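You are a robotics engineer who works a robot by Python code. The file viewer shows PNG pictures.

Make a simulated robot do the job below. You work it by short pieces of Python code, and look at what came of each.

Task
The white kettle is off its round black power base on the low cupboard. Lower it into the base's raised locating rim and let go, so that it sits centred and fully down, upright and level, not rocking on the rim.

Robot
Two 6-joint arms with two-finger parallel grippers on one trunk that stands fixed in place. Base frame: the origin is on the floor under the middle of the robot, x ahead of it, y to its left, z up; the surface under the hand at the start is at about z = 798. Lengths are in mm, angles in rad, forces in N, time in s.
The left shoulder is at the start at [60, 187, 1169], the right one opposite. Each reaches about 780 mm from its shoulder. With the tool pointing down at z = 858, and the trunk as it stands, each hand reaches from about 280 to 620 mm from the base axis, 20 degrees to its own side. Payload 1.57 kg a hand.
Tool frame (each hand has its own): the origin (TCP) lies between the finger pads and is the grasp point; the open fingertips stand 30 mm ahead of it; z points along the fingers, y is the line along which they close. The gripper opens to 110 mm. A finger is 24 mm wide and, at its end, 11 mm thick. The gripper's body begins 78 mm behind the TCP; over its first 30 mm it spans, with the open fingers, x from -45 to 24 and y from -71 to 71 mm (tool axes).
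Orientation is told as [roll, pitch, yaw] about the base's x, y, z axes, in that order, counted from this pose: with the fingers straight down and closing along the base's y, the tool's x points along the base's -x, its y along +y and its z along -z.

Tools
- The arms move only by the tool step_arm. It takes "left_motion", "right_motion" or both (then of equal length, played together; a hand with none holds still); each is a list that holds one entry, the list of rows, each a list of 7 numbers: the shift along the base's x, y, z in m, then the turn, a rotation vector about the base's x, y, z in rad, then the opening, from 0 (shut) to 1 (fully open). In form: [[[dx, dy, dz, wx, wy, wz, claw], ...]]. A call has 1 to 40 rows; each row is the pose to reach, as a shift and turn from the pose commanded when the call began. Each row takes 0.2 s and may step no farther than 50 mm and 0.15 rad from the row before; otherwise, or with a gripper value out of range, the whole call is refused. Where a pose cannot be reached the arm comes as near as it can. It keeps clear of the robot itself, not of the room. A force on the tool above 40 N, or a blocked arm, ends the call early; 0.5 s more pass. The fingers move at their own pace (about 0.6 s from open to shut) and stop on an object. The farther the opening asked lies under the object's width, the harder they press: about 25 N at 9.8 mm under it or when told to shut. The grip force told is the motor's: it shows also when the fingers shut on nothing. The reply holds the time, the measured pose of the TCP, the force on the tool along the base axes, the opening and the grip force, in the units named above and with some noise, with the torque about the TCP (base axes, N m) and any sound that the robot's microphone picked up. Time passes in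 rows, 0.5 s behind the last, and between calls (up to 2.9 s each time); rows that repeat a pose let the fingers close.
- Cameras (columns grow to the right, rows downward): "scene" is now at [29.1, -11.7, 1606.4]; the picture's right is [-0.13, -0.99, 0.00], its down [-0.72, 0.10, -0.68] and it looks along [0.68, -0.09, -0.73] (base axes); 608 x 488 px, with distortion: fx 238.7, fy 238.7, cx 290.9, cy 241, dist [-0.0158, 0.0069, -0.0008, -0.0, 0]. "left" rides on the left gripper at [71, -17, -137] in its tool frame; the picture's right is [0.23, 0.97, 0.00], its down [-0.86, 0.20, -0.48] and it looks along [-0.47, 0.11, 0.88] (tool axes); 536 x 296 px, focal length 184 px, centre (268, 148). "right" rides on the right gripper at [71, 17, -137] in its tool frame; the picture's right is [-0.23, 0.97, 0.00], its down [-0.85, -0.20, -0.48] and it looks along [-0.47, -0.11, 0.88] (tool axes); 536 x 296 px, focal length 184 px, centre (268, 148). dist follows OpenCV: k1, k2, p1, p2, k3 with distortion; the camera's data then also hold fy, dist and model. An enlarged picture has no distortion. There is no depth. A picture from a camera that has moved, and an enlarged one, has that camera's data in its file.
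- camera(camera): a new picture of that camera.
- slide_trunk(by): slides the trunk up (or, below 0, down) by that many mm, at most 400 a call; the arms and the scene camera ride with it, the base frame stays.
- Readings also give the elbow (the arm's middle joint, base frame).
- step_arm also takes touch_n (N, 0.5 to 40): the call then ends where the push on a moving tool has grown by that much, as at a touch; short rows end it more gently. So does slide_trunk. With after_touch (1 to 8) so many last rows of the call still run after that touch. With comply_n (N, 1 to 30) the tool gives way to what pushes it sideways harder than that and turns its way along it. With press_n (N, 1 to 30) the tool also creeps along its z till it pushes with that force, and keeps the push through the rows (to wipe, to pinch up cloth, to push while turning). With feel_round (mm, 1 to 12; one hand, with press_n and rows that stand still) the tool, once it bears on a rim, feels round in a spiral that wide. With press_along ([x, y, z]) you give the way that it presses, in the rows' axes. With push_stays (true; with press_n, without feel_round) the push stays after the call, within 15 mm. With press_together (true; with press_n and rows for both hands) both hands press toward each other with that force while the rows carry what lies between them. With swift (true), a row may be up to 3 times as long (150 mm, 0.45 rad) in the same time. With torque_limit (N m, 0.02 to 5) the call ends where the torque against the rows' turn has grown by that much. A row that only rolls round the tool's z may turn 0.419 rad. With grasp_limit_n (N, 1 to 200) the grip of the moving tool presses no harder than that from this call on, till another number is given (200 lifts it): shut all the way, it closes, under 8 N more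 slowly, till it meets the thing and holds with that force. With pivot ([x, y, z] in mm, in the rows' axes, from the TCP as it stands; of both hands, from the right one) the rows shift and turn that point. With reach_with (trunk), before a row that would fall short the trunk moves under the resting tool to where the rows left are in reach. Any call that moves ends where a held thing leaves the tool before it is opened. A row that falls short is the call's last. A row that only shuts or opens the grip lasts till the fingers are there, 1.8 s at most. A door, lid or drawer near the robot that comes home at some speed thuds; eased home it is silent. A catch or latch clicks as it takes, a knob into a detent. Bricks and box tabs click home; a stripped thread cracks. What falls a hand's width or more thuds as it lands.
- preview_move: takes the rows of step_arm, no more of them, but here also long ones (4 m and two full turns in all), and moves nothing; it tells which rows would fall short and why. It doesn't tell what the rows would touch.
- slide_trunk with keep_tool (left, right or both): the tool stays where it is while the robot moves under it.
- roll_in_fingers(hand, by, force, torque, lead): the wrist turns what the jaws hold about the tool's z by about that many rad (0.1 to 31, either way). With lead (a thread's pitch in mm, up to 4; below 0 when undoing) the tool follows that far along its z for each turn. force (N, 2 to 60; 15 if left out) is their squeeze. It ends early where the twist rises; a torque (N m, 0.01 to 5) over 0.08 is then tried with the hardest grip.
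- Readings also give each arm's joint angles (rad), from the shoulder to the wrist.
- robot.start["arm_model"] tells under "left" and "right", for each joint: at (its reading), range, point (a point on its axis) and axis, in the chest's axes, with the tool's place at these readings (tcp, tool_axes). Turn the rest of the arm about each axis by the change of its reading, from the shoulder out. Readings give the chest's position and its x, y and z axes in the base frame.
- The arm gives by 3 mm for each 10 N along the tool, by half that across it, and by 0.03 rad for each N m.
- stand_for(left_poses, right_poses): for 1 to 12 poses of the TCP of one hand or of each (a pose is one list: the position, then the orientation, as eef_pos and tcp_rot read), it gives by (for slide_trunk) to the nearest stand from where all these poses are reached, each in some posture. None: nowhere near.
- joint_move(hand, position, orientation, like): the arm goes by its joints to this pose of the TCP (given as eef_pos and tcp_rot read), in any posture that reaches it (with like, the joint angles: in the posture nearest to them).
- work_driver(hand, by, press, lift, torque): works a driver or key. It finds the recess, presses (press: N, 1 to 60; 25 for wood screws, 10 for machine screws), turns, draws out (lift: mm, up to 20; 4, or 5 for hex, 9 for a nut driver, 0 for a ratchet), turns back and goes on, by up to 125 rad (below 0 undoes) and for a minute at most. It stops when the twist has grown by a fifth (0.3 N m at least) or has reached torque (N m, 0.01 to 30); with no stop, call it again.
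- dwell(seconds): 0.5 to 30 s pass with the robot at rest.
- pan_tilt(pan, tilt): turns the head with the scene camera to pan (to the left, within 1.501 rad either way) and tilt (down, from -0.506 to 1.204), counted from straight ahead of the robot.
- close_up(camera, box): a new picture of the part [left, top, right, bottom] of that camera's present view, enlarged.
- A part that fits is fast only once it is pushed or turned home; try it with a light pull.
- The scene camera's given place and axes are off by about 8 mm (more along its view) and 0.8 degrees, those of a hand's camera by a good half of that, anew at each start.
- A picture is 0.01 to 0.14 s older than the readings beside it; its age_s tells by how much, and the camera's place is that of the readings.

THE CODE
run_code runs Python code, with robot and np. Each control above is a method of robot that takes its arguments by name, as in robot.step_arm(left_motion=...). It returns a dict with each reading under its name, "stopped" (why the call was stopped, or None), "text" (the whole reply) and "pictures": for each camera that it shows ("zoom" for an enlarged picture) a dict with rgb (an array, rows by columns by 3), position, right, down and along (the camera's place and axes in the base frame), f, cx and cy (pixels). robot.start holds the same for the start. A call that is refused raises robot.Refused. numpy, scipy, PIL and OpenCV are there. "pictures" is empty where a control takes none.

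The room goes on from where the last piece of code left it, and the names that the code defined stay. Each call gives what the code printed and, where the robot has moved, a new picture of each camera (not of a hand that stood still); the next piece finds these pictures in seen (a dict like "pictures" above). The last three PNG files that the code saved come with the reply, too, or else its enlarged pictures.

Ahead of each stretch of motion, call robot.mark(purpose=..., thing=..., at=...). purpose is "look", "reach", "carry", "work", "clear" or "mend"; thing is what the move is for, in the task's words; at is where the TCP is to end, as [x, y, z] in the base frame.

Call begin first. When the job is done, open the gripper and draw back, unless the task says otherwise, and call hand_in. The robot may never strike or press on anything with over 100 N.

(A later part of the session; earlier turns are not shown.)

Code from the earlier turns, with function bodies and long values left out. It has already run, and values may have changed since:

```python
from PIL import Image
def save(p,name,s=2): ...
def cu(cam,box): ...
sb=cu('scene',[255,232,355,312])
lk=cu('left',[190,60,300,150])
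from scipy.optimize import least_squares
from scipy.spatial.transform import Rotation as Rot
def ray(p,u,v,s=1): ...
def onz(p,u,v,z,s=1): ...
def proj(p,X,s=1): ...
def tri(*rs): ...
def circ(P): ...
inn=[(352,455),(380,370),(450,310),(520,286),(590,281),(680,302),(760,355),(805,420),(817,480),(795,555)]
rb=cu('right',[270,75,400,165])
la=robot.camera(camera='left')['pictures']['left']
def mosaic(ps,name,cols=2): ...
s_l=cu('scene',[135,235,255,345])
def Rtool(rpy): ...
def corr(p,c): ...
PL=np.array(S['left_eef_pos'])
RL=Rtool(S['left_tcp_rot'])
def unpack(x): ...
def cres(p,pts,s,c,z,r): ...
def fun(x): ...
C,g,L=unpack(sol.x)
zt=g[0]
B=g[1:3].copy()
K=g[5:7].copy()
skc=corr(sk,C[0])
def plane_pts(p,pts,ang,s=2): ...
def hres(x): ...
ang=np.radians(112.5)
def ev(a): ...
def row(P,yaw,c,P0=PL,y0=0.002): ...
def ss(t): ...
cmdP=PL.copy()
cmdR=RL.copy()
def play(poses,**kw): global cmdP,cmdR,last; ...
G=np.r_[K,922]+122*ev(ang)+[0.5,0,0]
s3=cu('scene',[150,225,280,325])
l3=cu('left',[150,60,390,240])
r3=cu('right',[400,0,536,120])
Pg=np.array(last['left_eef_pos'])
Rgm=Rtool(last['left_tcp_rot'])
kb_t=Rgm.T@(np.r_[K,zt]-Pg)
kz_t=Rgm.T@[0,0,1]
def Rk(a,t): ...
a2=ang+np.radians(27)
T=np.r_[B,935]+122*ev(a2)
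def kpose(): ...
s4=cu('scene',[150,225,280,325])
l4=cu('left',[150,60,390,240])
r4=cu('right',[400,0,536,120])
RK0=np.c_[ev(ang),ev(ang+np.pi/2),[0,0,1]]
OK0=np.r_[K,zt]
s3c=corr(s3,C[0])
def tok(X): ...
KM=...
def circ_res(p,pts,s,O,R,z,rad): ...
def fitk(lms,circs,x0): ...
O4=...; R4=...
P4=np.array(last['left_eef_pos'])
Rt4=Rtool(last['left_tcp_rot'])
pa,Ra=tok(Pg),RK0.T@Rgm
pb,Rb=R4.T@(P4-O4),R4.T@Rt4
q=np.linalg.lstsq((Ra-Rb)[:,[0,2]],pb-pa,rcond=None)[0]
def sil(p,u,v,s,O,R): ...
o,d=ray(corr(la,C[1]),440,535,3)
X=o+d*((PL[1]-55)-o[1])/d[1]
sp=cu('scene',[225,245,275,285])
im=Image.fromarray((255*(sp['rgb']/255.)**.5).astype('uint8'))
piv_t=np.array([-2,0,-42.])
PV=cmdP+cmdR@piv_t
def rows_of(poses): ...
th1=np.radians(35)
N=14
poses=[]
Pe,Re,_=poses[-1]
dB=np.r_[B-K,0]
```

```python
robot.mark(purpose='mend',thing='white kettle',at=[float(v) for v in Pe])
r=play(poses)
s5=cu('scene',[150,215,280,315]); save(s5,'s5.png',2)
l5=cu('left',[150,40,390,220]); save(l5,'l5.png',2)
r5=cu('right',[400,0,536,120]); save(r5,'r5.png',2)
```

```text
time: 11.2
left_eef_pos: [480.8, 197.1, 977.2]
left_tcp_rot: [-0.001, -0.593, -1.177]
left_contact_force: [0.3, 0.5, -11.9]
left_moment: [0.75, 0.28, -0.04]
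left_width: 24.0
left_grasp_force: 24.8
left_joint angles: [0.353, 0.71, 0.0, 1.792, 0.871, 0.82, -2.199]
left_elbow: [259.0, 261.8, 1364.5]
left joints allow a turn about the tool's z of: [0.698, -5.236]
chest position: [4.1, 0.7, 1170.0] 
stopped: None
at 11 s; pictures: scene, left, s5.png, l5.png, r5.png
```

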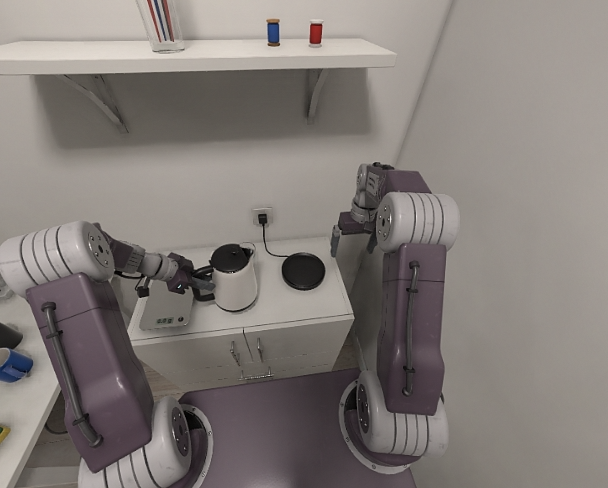

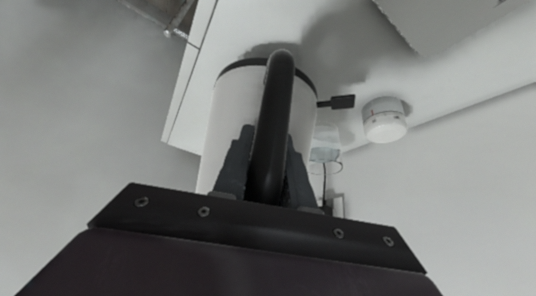

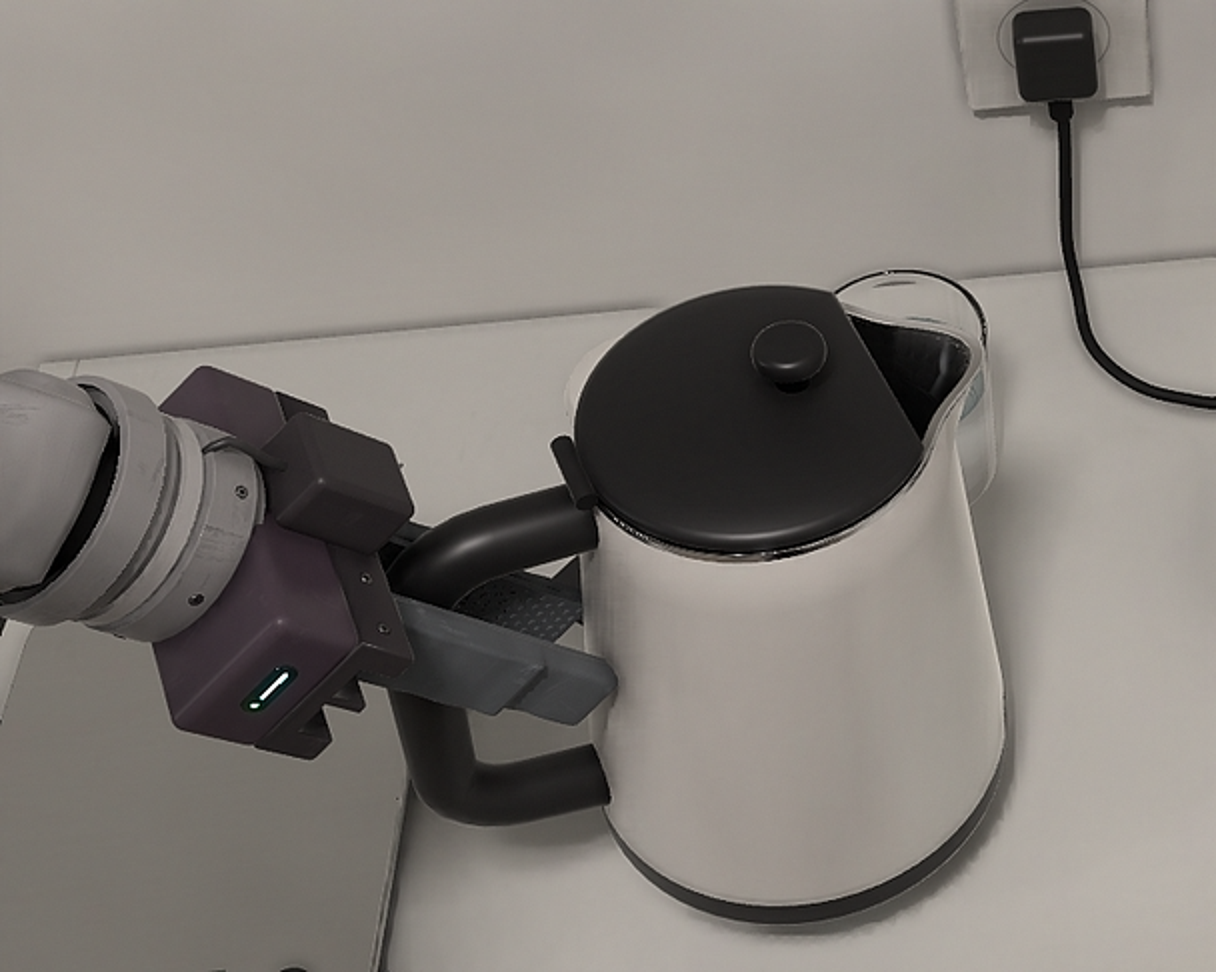

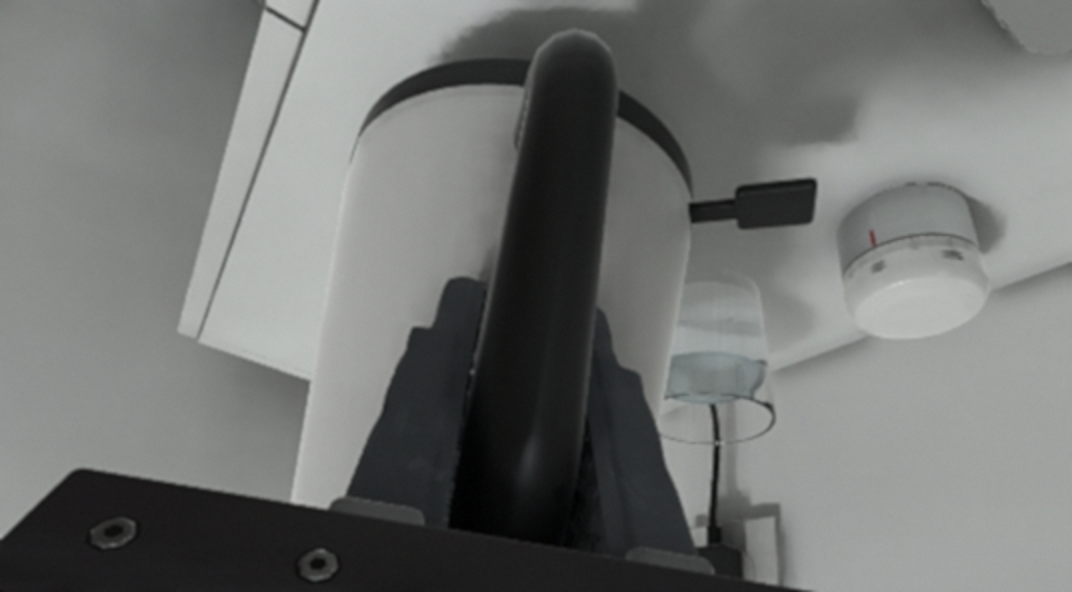

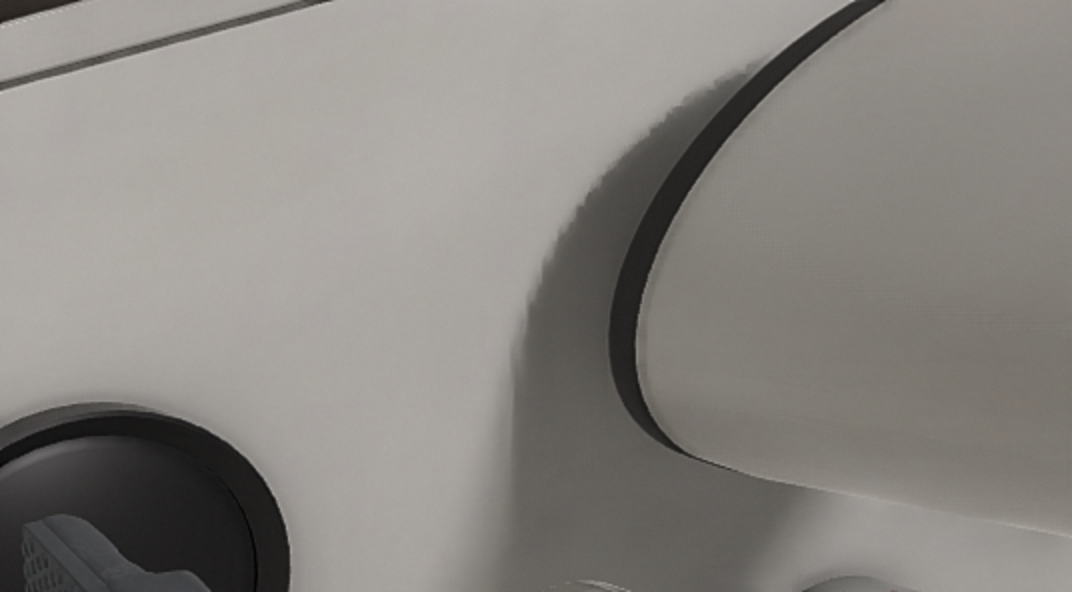

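```python
s5c=corr(s5,C[0]);r5c=corr(r5,C[2]);l5c=corr(l5,C[1])
lm5=[(s5c,'hn',586,502,2),(s5c,'hf',560,442,2),(s5c,'knob',789,348,2),(s5c,'lc1',923,451,2),(s5c,'lc2',834,293,2)]
c5=[(s5c,[(615,840),(655,880),(715,911),(785,923),(860,908),(930,868),(980,810)],2),(r5c,[(850,2),(790,47),(735,98),(685,157),(645,220),(618,285),(609,345),(620,398),(655,440)],2)]
O5,R5=fitk(lm5,c5,np.r_[OK0,0,0,ang])
O5b,R5b=fitk(lm5,c5+[(l5c,[(375,104),(410,77),(450,63),(495,58),(525,60),(625,93),(660,121),(685,160)],2)],np.r_[OK0,0,0,ang])
P5=np.array(last['left_eef_pos']);Rt5=Rtool(last['left_tcp_rot'])
pb,Rb=R5.T@(P5-O5),R5.T@Rt5
print(pb,np.degrees(Rot.from_matrix(Rb@Ra.T).as_rotvec()),'pivot',pb+Rb@piv_t,pa+Ra@piv_t)
print('static',onz(s3c,893,177,887,2),onz(s5c,895,270,887,2),onz(corr(r3,C[2]),110,403,798,2),onz(r5c,110,402,798,2))
print('tab',tri(ray(corr(lk,C[1]),551,507,2),ray(corr(l3,C[1]),725,377,2)),tri(ray(corr(lk,C[1]),599,468,2),ray(corr(l3,C[1]),718,336,2)))
```

```text
kettle [514.362 122.655 840.615] [ -0.299  -4.734 112.57 ] rms 0.4754219254974014
kettle [512.458 119.701 844.79 ] [ -0.496  -4.077 112.24 ] rms 0.9386020870091514
[ 92.618   1.745 129.394] [ 0.18  38.652  0.312] pivot [117.323   1.523 163.418] [119.724   1.905 166.209]
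static [722.27   80.434 887.   ] [722.654  79.99  887.   ] [ 517.98  -124.543  798.   ] [ 518.649 -123.835  798.   ]
tab (array([602.972, 195.272, 821.584]), [0.6, 0.6]) (array([583.79 , 209.973, 821.511]), [0.2, 0.2])
at 11 s; pictures: none, as the robot has not moved
```

```python
def Rz(a): return Rot.from_rotvec([0,0,a]).as_matrix()
def tool_for(Onow,Rnow,Onew,Rnew):
    D=Rnew@Rnow.T; return Onew+D@(cmdP-Onow),D@cmdR
On=.7*O5+.3*O5b; Rn=Rot.from_euler('xyz',np.radians([-.3,-4.5,112.5])).as_matrix()
Oe=np.r_[B,838]; ctrl=np.array([510,-85,858]); N=17; poses=[];cl=[]
for i in range(1,N+1):
    s=ss(i/N); O=(1-s)**2*On+2*s*(1-s)*ctrl+s*s*Oe; k=1-ss(i/N*1.6)
    R=Rot.from_euler('xyz',np.radians([-.3*k,-4.5*k,112.5+15*ss(i/N*1.3)])).as_matrix()
    poses.append((*tool_for(On,Rn,O,R),0))
    cl.append([np.linalg.norm((O+R@tok(np.array([603,195,821.])))[:2]-[680,80])-40,np.linalg.norm(O[:2]-[680,80])-120,np.linalg.norm(O[:2]-[500,-205])-65])
print(np.min(cl,0),poses[-1][0])
pv=robot.preview_move(left_motion=[rows_of(poses)])['text'];print(pv)
if 'every row' in pv and np.min(cl)>20:
    robot.mark(purpose='carry',thing='white kettle',at=[float(v) for v in poses[-1][0]-[0,0,28]])
    r=play(poses)
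    s6=cu('scene',[225,195,355,299]); save(s6,'s6.png',2)
    l6=cu('left',[150,10,390,160]); save(l6,'l6.png',3)
    r6=cu('right',[270,65,420,175]); save(r6,'r6.png',3)
```

```text
[42.085 45.859 47.325] [548.675 -75.151 967.841]
every row is in reach
time: 15.4
left_eef_pos: [544.8, -75.8, 966.2]
left_tcp_rot: [-0.003, -0.681, -0.915]
left_contact_force: [0.1, 0.3, -12.9]
left_moment: [0.72, 0.56, -0.05]
left_width: 24.0
left_grasp_force: 25.4
left_joint angles: [-0.346, 0.834, 0.0, 1.656, 1.435, 0.353, -1.887]
left_elbow: [282.5, 110.4, 1337.0]
left joints allow a turn about the tool's z of: [1.047, -4.887]
chest position: [4.1, -1.1, 1167.8] 
stopped: None
at 15 s; pictures: scene, left, s6.png, l6.png, r6.png
```

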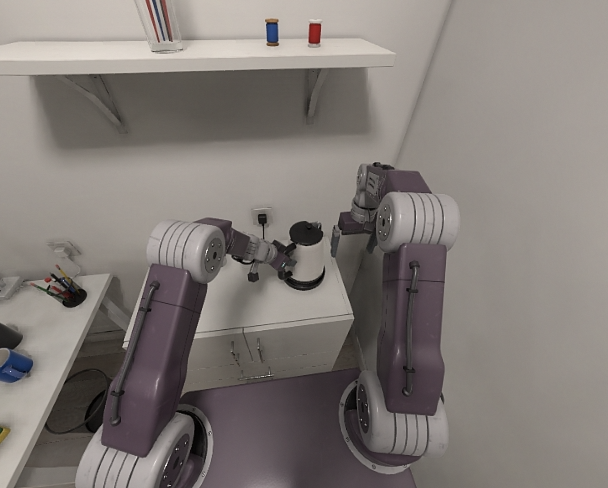

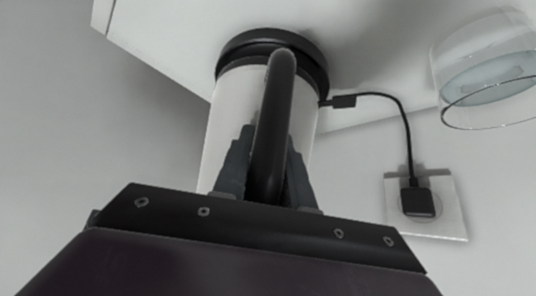

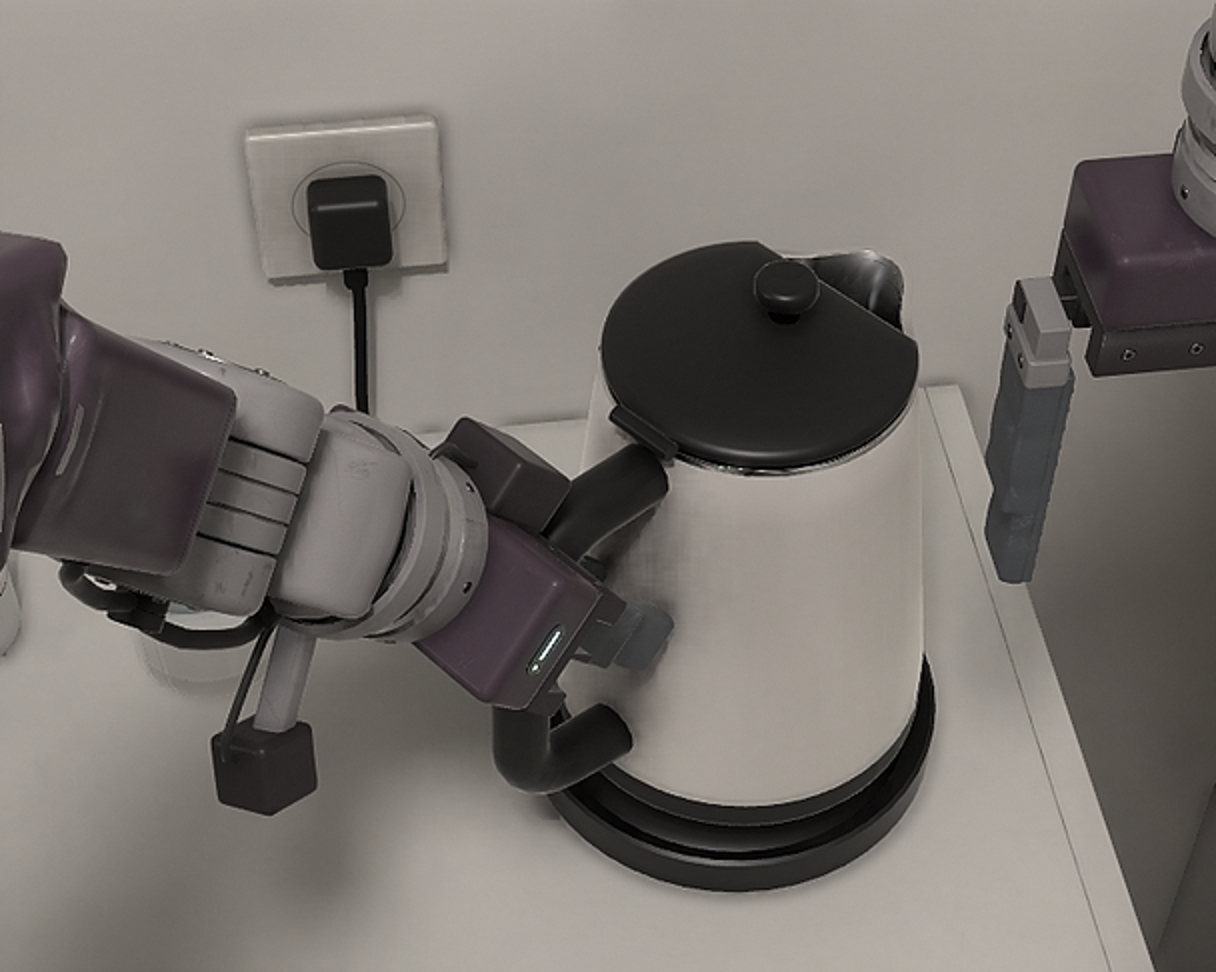

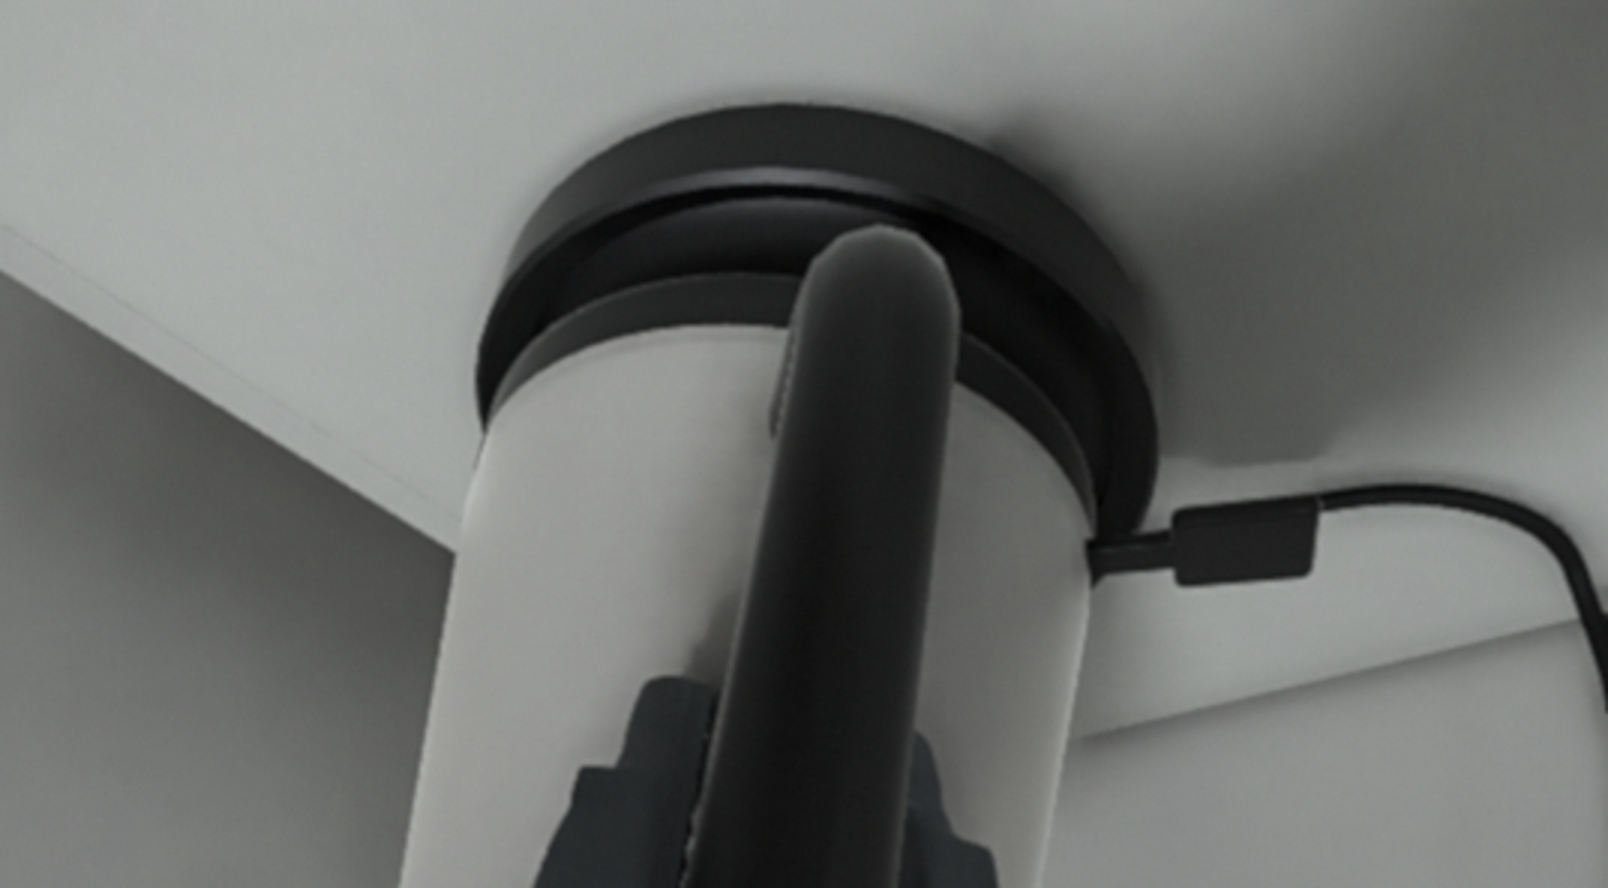

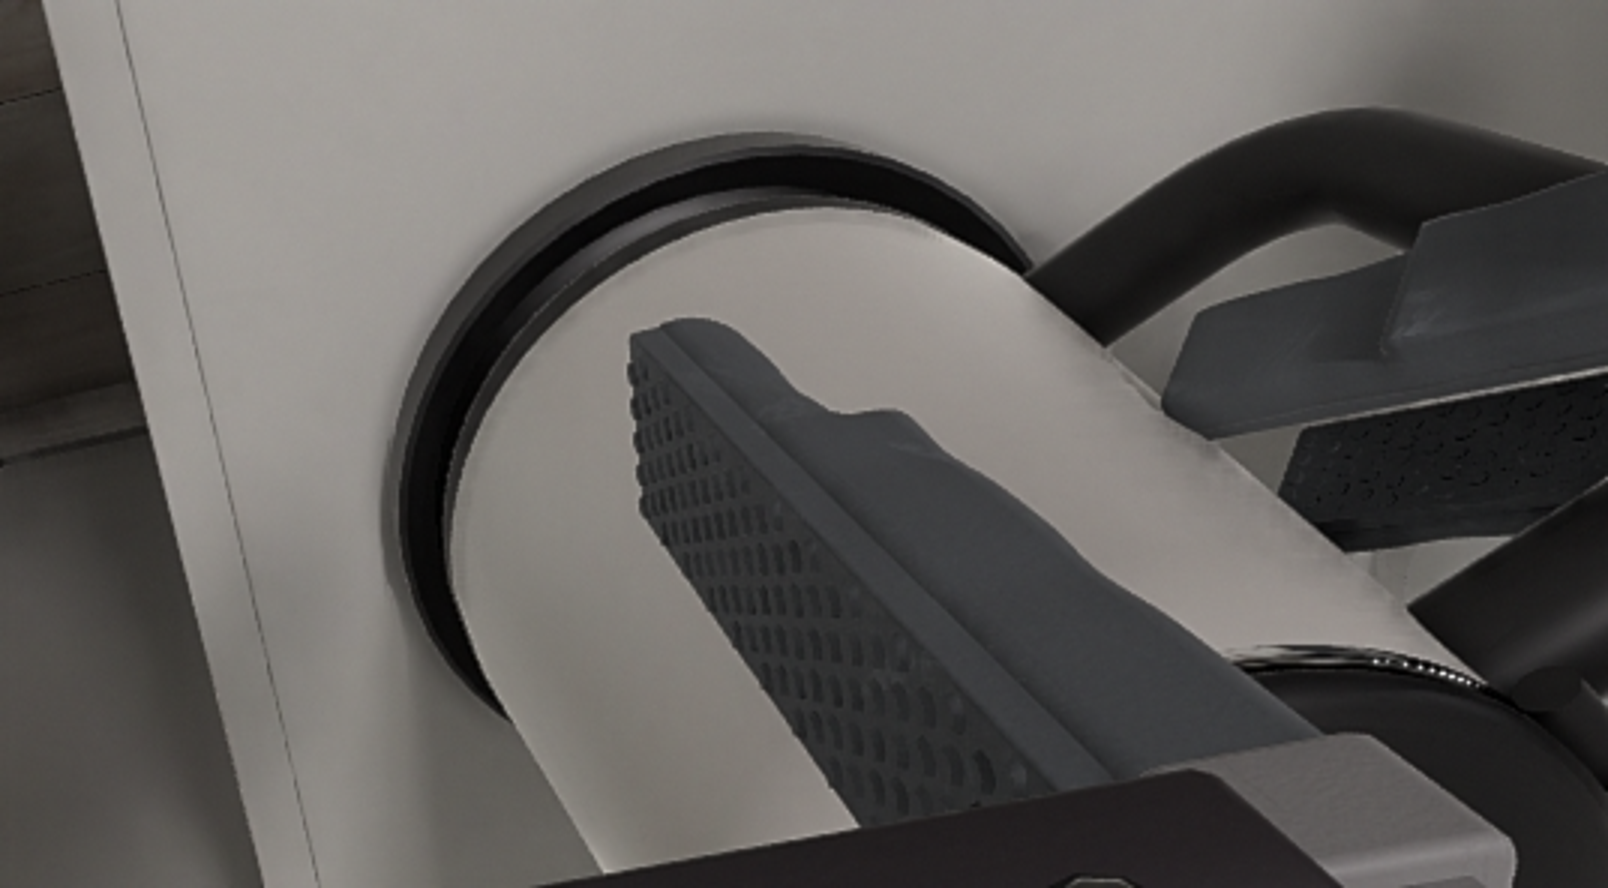

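```python
def anchor(p,Ci,rimp,botp,s):
    q=corr(p,Ci)
    f=lambda c:np.r_[cres(q,rimp,s,c,zt+g[4],g[3]),cres(q,botp,s,c,zt,g[3])]
    so=least_squares(f,B);print('base seen at',so.x,'res',np.abs(so.fun).max())
    q['position']=q['position']+np.r_[B-so.x,0];return q
s6c=anchor(s6,C[0],[(927,665),(935,705),(922,762),(880,818),(820,850),(745,863),(670,850),(610,818)],[(570,822),(620,862),(680,885),(745,891),(810,879),(870,846),(910,803)],2)
l6c=anchor(l6,C[1],[(476,380),(483,425),(520,275),(600,210),(700,174),(780,167),(870,178),(970,218),(1060,282),(1130,368),(1157,450),(1148,510)],[(550,195),(620,141),(700,112),(800,102),(900,117),(1000,160),(1080,224),(1125,285)],3)
r6c=anchor(r6,C[2],[(500,715),(450,660),(415,590),(400,510),(415,415),(470,315),(550,232),(650,172),(770,146),(880,160),(960,200)],[(450,300),(520,225),(600,170),(680,141),(760,132)],3)
lm6=[(s6c,'hn',671,452,2),(s6c,'hf',614,413,2),(s6c,'knob',786,283,2),(s6c,'lc1',917,343,2),(s6c,'lc2',757,241,2)]
cs=(s6c,[(620,790),(680,817),(745,826),(810,814),(865,785),(900,748)],2)
cr=(r6c,[(444,500),(462,420),(510,340),(580,268),(660,220),(740,198),(800,194)],3)
cl_=(l6c,[(505,380),(550,325),(620,289),(700,273),(790,274),(965,332),(1030,384),(1080,455)],3)
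x0=np.r_[Oe,0,0,np.radians(127.5)]
O6,R6=fitk(lm6,[cs,cr,cl_],x0)
fitk(lm6,[cs,cr],x0);fitk(lm6,[cs,cl_],x0)
P6=np.array(last['left_eef_pos']);Rt6=Rtool(last['left_tcp_rot'])
D=Rt6@Rt5.T;print('by arm',P6+D@(On-P5),np.degrees(Rot.from_matrix(D@Rn).as_euler('xyz')))
print('sil R',[sil(r6c,u,v,3,O6,R6) for u,v in [(515,725),(600,865),(1115,358),(1240,465),(1390,592)]])
print('sil S',[sil(s6c,u,v,2,O6,R6) for u,v in [(923,620),(921,500),(583,460)]])
print('sil L',[sil(l6c,u,v,3,O6,R6) for u,v in [(455,560),(403,870),(1085,625),(1042,870)]])
```

```text
base seen at [ 606.553 -148.102] res 3.413052864133192
base seen at [ 605.759 -151.071] res 1.6753895459400354
base seen at [ 604.118 -146.168] res 1.2944490658260008
kettle [ 601.394 -148.801  836.135] [  0.48    0.687 127.77 ] rms 0.5394906081929379
kettle [ 602.118 -148.303  833.293] [  0.73    0.132 127.873] rms 0.4217400834055897
kettle [ 600.964 -148.04   837.254] [  0.25    0.682 127.823] rms 0.5420610977162788
by arm [ 602.986 -149.384  838.615] [ -0.216   0.542 127.44 ]
sil R [(np.float64(77.1), np.float64(43.5)), (np.float64(71.9), np.float64(106.8)), (np.float64(70.9), np.float64(75.8)), (np.float64(64.9), np.float64(121.3)), (np.float64(59.5), np.float64(162.6))]
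sil S [(np.float64(75.8), np.float64(44.5)), (np.float64(68.0), np.float64(119.8)), (np.float64(65.4), np.float64(132.0))]
sil L [(np.float64(76.3), np.float64(43.3)), (np.float64(67.7), np.float64(118.1)), (np.float64(78.6), np.float64(30.0)), (np.float64(71.1), np.float64(94.5))]
at 15 s; pictures: none, as the robot has not moved
```

```python
s6c=anchor(s6,C[0],[(935,705),(922,762),(880,818),(820,850),(745,863),(670,850),(610,818)],[(570,822),(620,862),(680,885),(745,891),(810,879),(870,846),(910,803)],2)
lm6=[(s6c,)+l[1:] for l in lm6]; cs=(s6c,)+cs[1:]
O6,R6=fitk(lm6,[cs,cr,cl_],x0)
fl=least_squares(lambda x:cres(corr(sb,C[0]),inn,2,B,x[0],x[1]),[810,80]).x;print('floor z, inner r',fl)
Rn=Rot.from_euler('xyz',np.radians([.25,.45,127.7])).as_matrix()
zs=[834,830,825.5,821.5,818,815.5,813.5,812,810.5,809,807.5,806,804.5,803]
poses=[]
for i,z in enumerate(zs):
    s=ss((i+1)/4);O=np.r_[O6[:2]+(B-O6[:2])*s,z]
    R=Rot.from_euler('xyz',np.radians([.25*(1-s),.45*(1-s),127.7])).as_matrix()
    poses.append((*tool_for(O6,Rn,O,R),0))
robot.mark(purpose='carry',thing='white kettle',at=[float(v) for v in poses[-4][0]])
r=play(poses,touch_n=8)
s7=cu('scene',[225,195,355,299]); save(s7,'s7.png',2)
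l7=cu('left',[150,10,390,160]); save(l7,'l7.png',3)
r7=cu('right',[270,65,420,175]); save(r7,'r7.png',3)
P7=np.array(last['left_eef_pos']);Rt7=Rtool(last['left_tcp_rot'])
D=Rt7@Rt6.T;print('by arm',P7+D@(O6-P6),np.degrees(Rot.from_matrix(D@R6).as_euler('xyz')))
```

```text
base seen at [ 606.558 -148.331] res 3.245551298743578
kettle [ 601.364 -148.762  836.214] [  0.504   0.739 127.75 ] rms 0.5710912815349276
floor z, inner r [811.211  79.485]
time: 17.9
left_eef_pos: [549.3, -72.3, 946.0]
left_tcp_rot: [0.007, -0.7, -0.918]
left_contact_force: [1.4, -1.3, -5.7]
left_moment: [0.5, 0.35, 0.03]
left_width: 24.0
left_grasp_force: 24.8
left_joint angles: [-0.337, 0.894, 0.0, 1.651, 1.628, 0.356, -2.096]
left_elbow: [289.3, 108.9, 1322.7]
left joints allow a turn about the tool's z of: [1.047, -4.887]
chest position: [3.9, -0.5, 1169.3]
stopped in row 10 (left hand): the force on the tool changed by as much as was asked; the commanded pose now lies on the row's line, as far along as the tool got 
stopped: stopped in row 10 (left hand): the force on the tool changed by as much as was asked; the commanded pose now lies on the row's line, as far along as the tool got
by arm [ 608.394 -146.407  817.8  ] [  0.069   1.831 127.934]
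at 18 s; pictures: scene, left, s7.png, l7.png, r7.png
```

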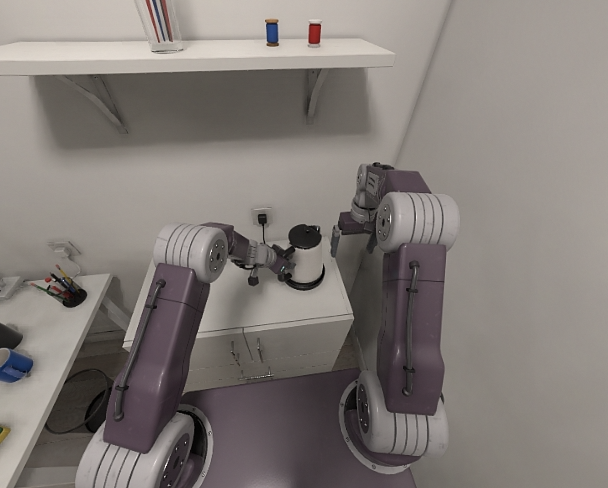

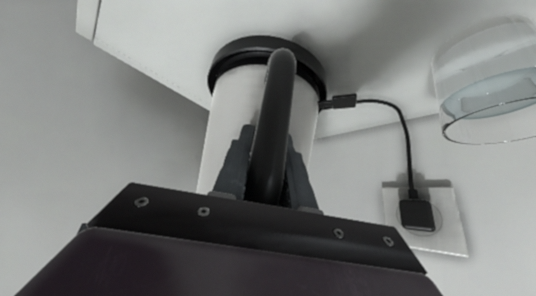

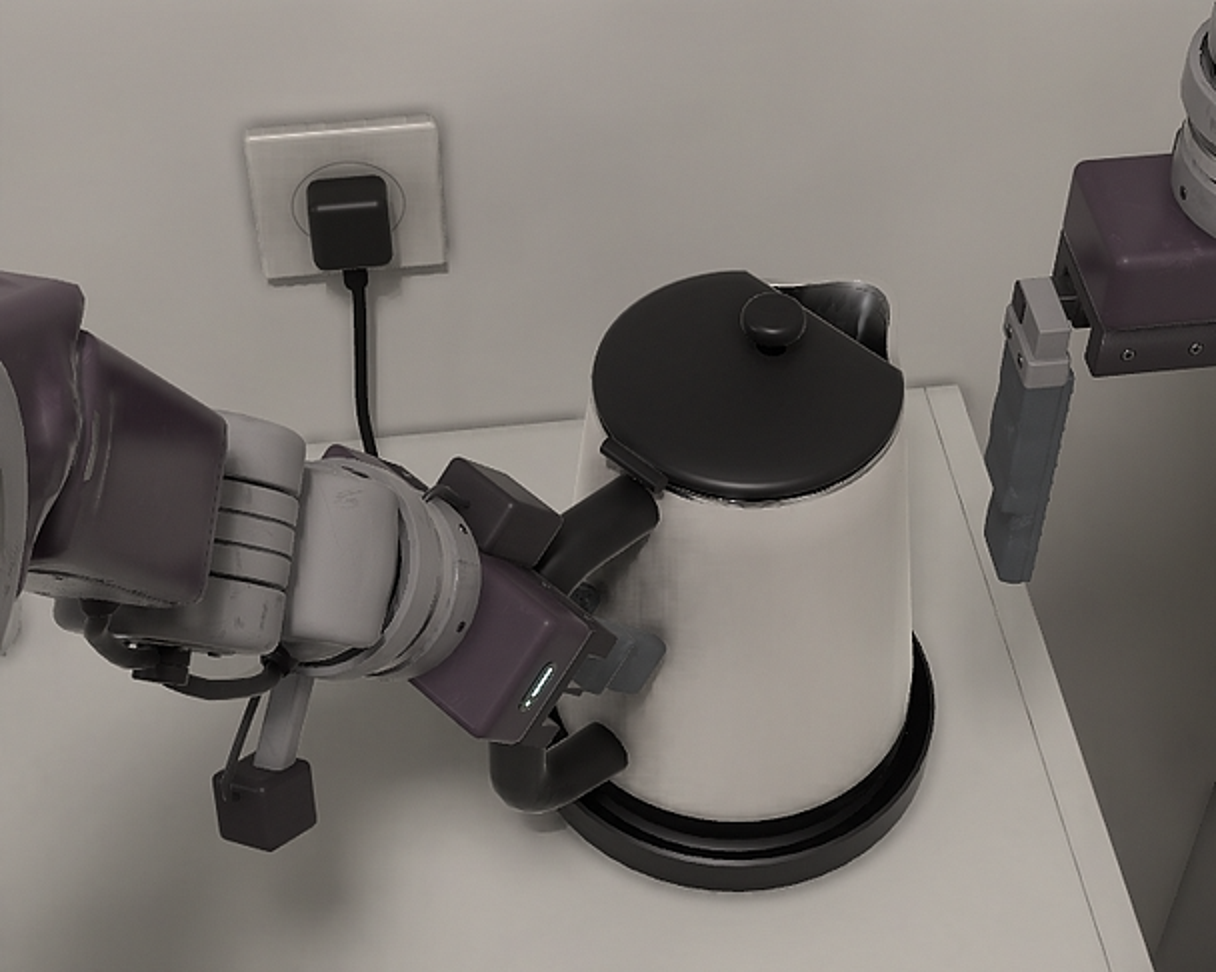

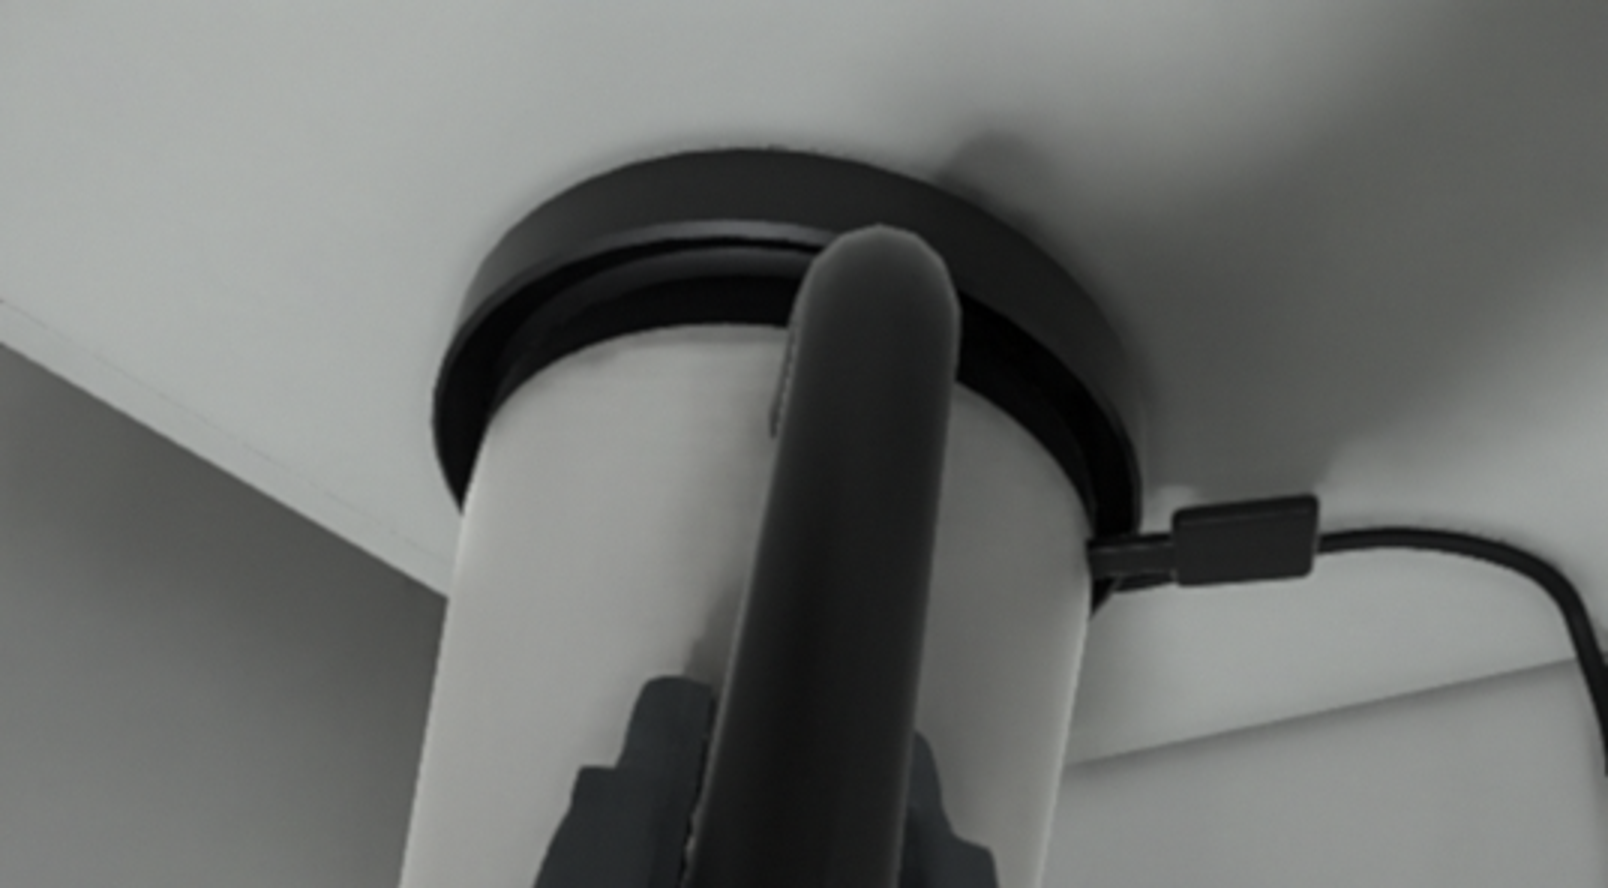

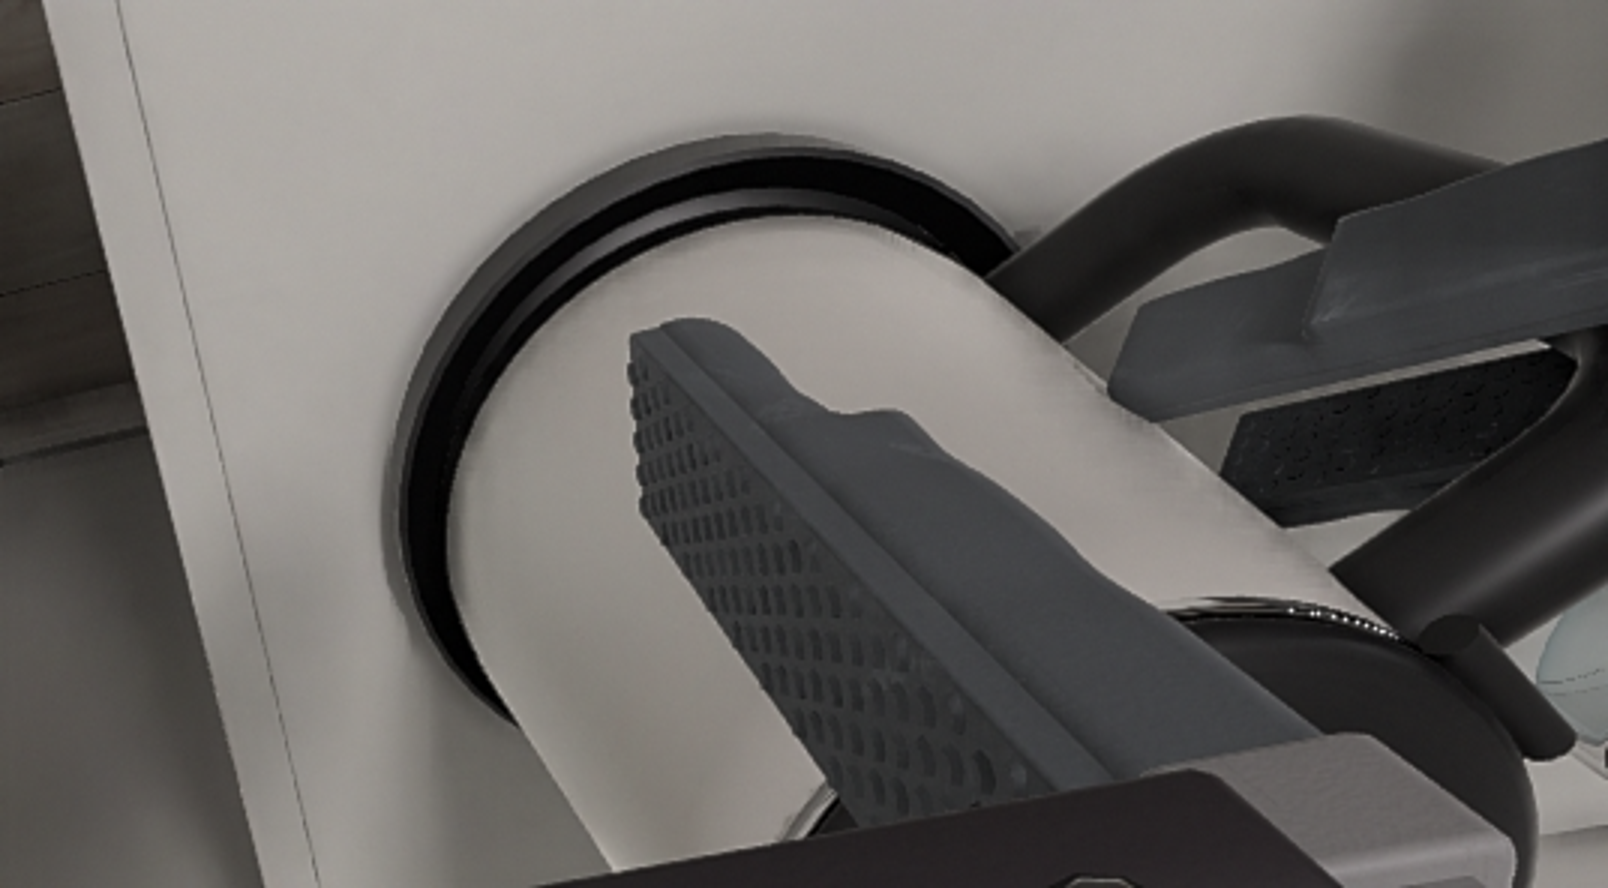

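```python
from scipy.ndimage import map_coordinates,gaussian_filter
def enh(p,name,s):
    a=np.clip(p['rgb']/110.,0,1)**.6*255; im=Image.fromarray(a.astype('uint8')); im.resize((im.width*s,im.height*s),Image.BICUBIC).save(name)
s7c=anchor(s7,C[0],[(935,705),(922,762),(880,818),(820,850),(745,863),(670,850),(610,818)],[(620,858),(680,883),(745,890),(810,879),(870,846),(910,803)],2)
l7c=anchor(l7,C[1],[(433,420),(445,472),(460,340),(530,275),(620,236),(730,219),(820,227),(980,288),(1070,357),(1125,440),(1141,510)],[(500,240),(570,188),(660,157),(760,148),(860,160),(960,196),(1040,250),(1100,320)],3)
r7c=anchor(r7,C[2],[(500,715),(450,660),(415,590),(400,510),(415,415),(470,315),(550,232),(650,172),(770,147),(880,161),(960,201)],[(450,300),(520,225),(600,171),(680,142),(760,133)],3)
lm7=[(s7c,'hn',660,485,2),(s7c,'hf',604,446,2),(s7c,'knob',773,315,2),(s7c,'lc1',902,374,2),(s7c,'lc2',746,271,2)]
O7,R7=fitk(lm7,[(r7c,[(500,358),(580,272),(660,228),(740,208),(800,205)],3),(l7c,[(505,380),(550,325),(620,290),(700,275),(790,276)],3)],x0)
enh(l7,'e1.png',3);enh(r7,'e2.png',3);enh(rb,'e3.png',3)
```

```text
base seen at [ 606.67  -149.017] res 2.5344037664624324
base seen at [ 605.266 -151.17 ] res 1.1253202843084722
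base seen at [ 603.943 -146.102] res 1.3067338017918786
kettle [ 608.367 -147.222  818.221] [ -0.26    2.156 127.606] rms 0.5951672746846638
at 18 s; pictures: e1.png, e2.png, e3.png
```

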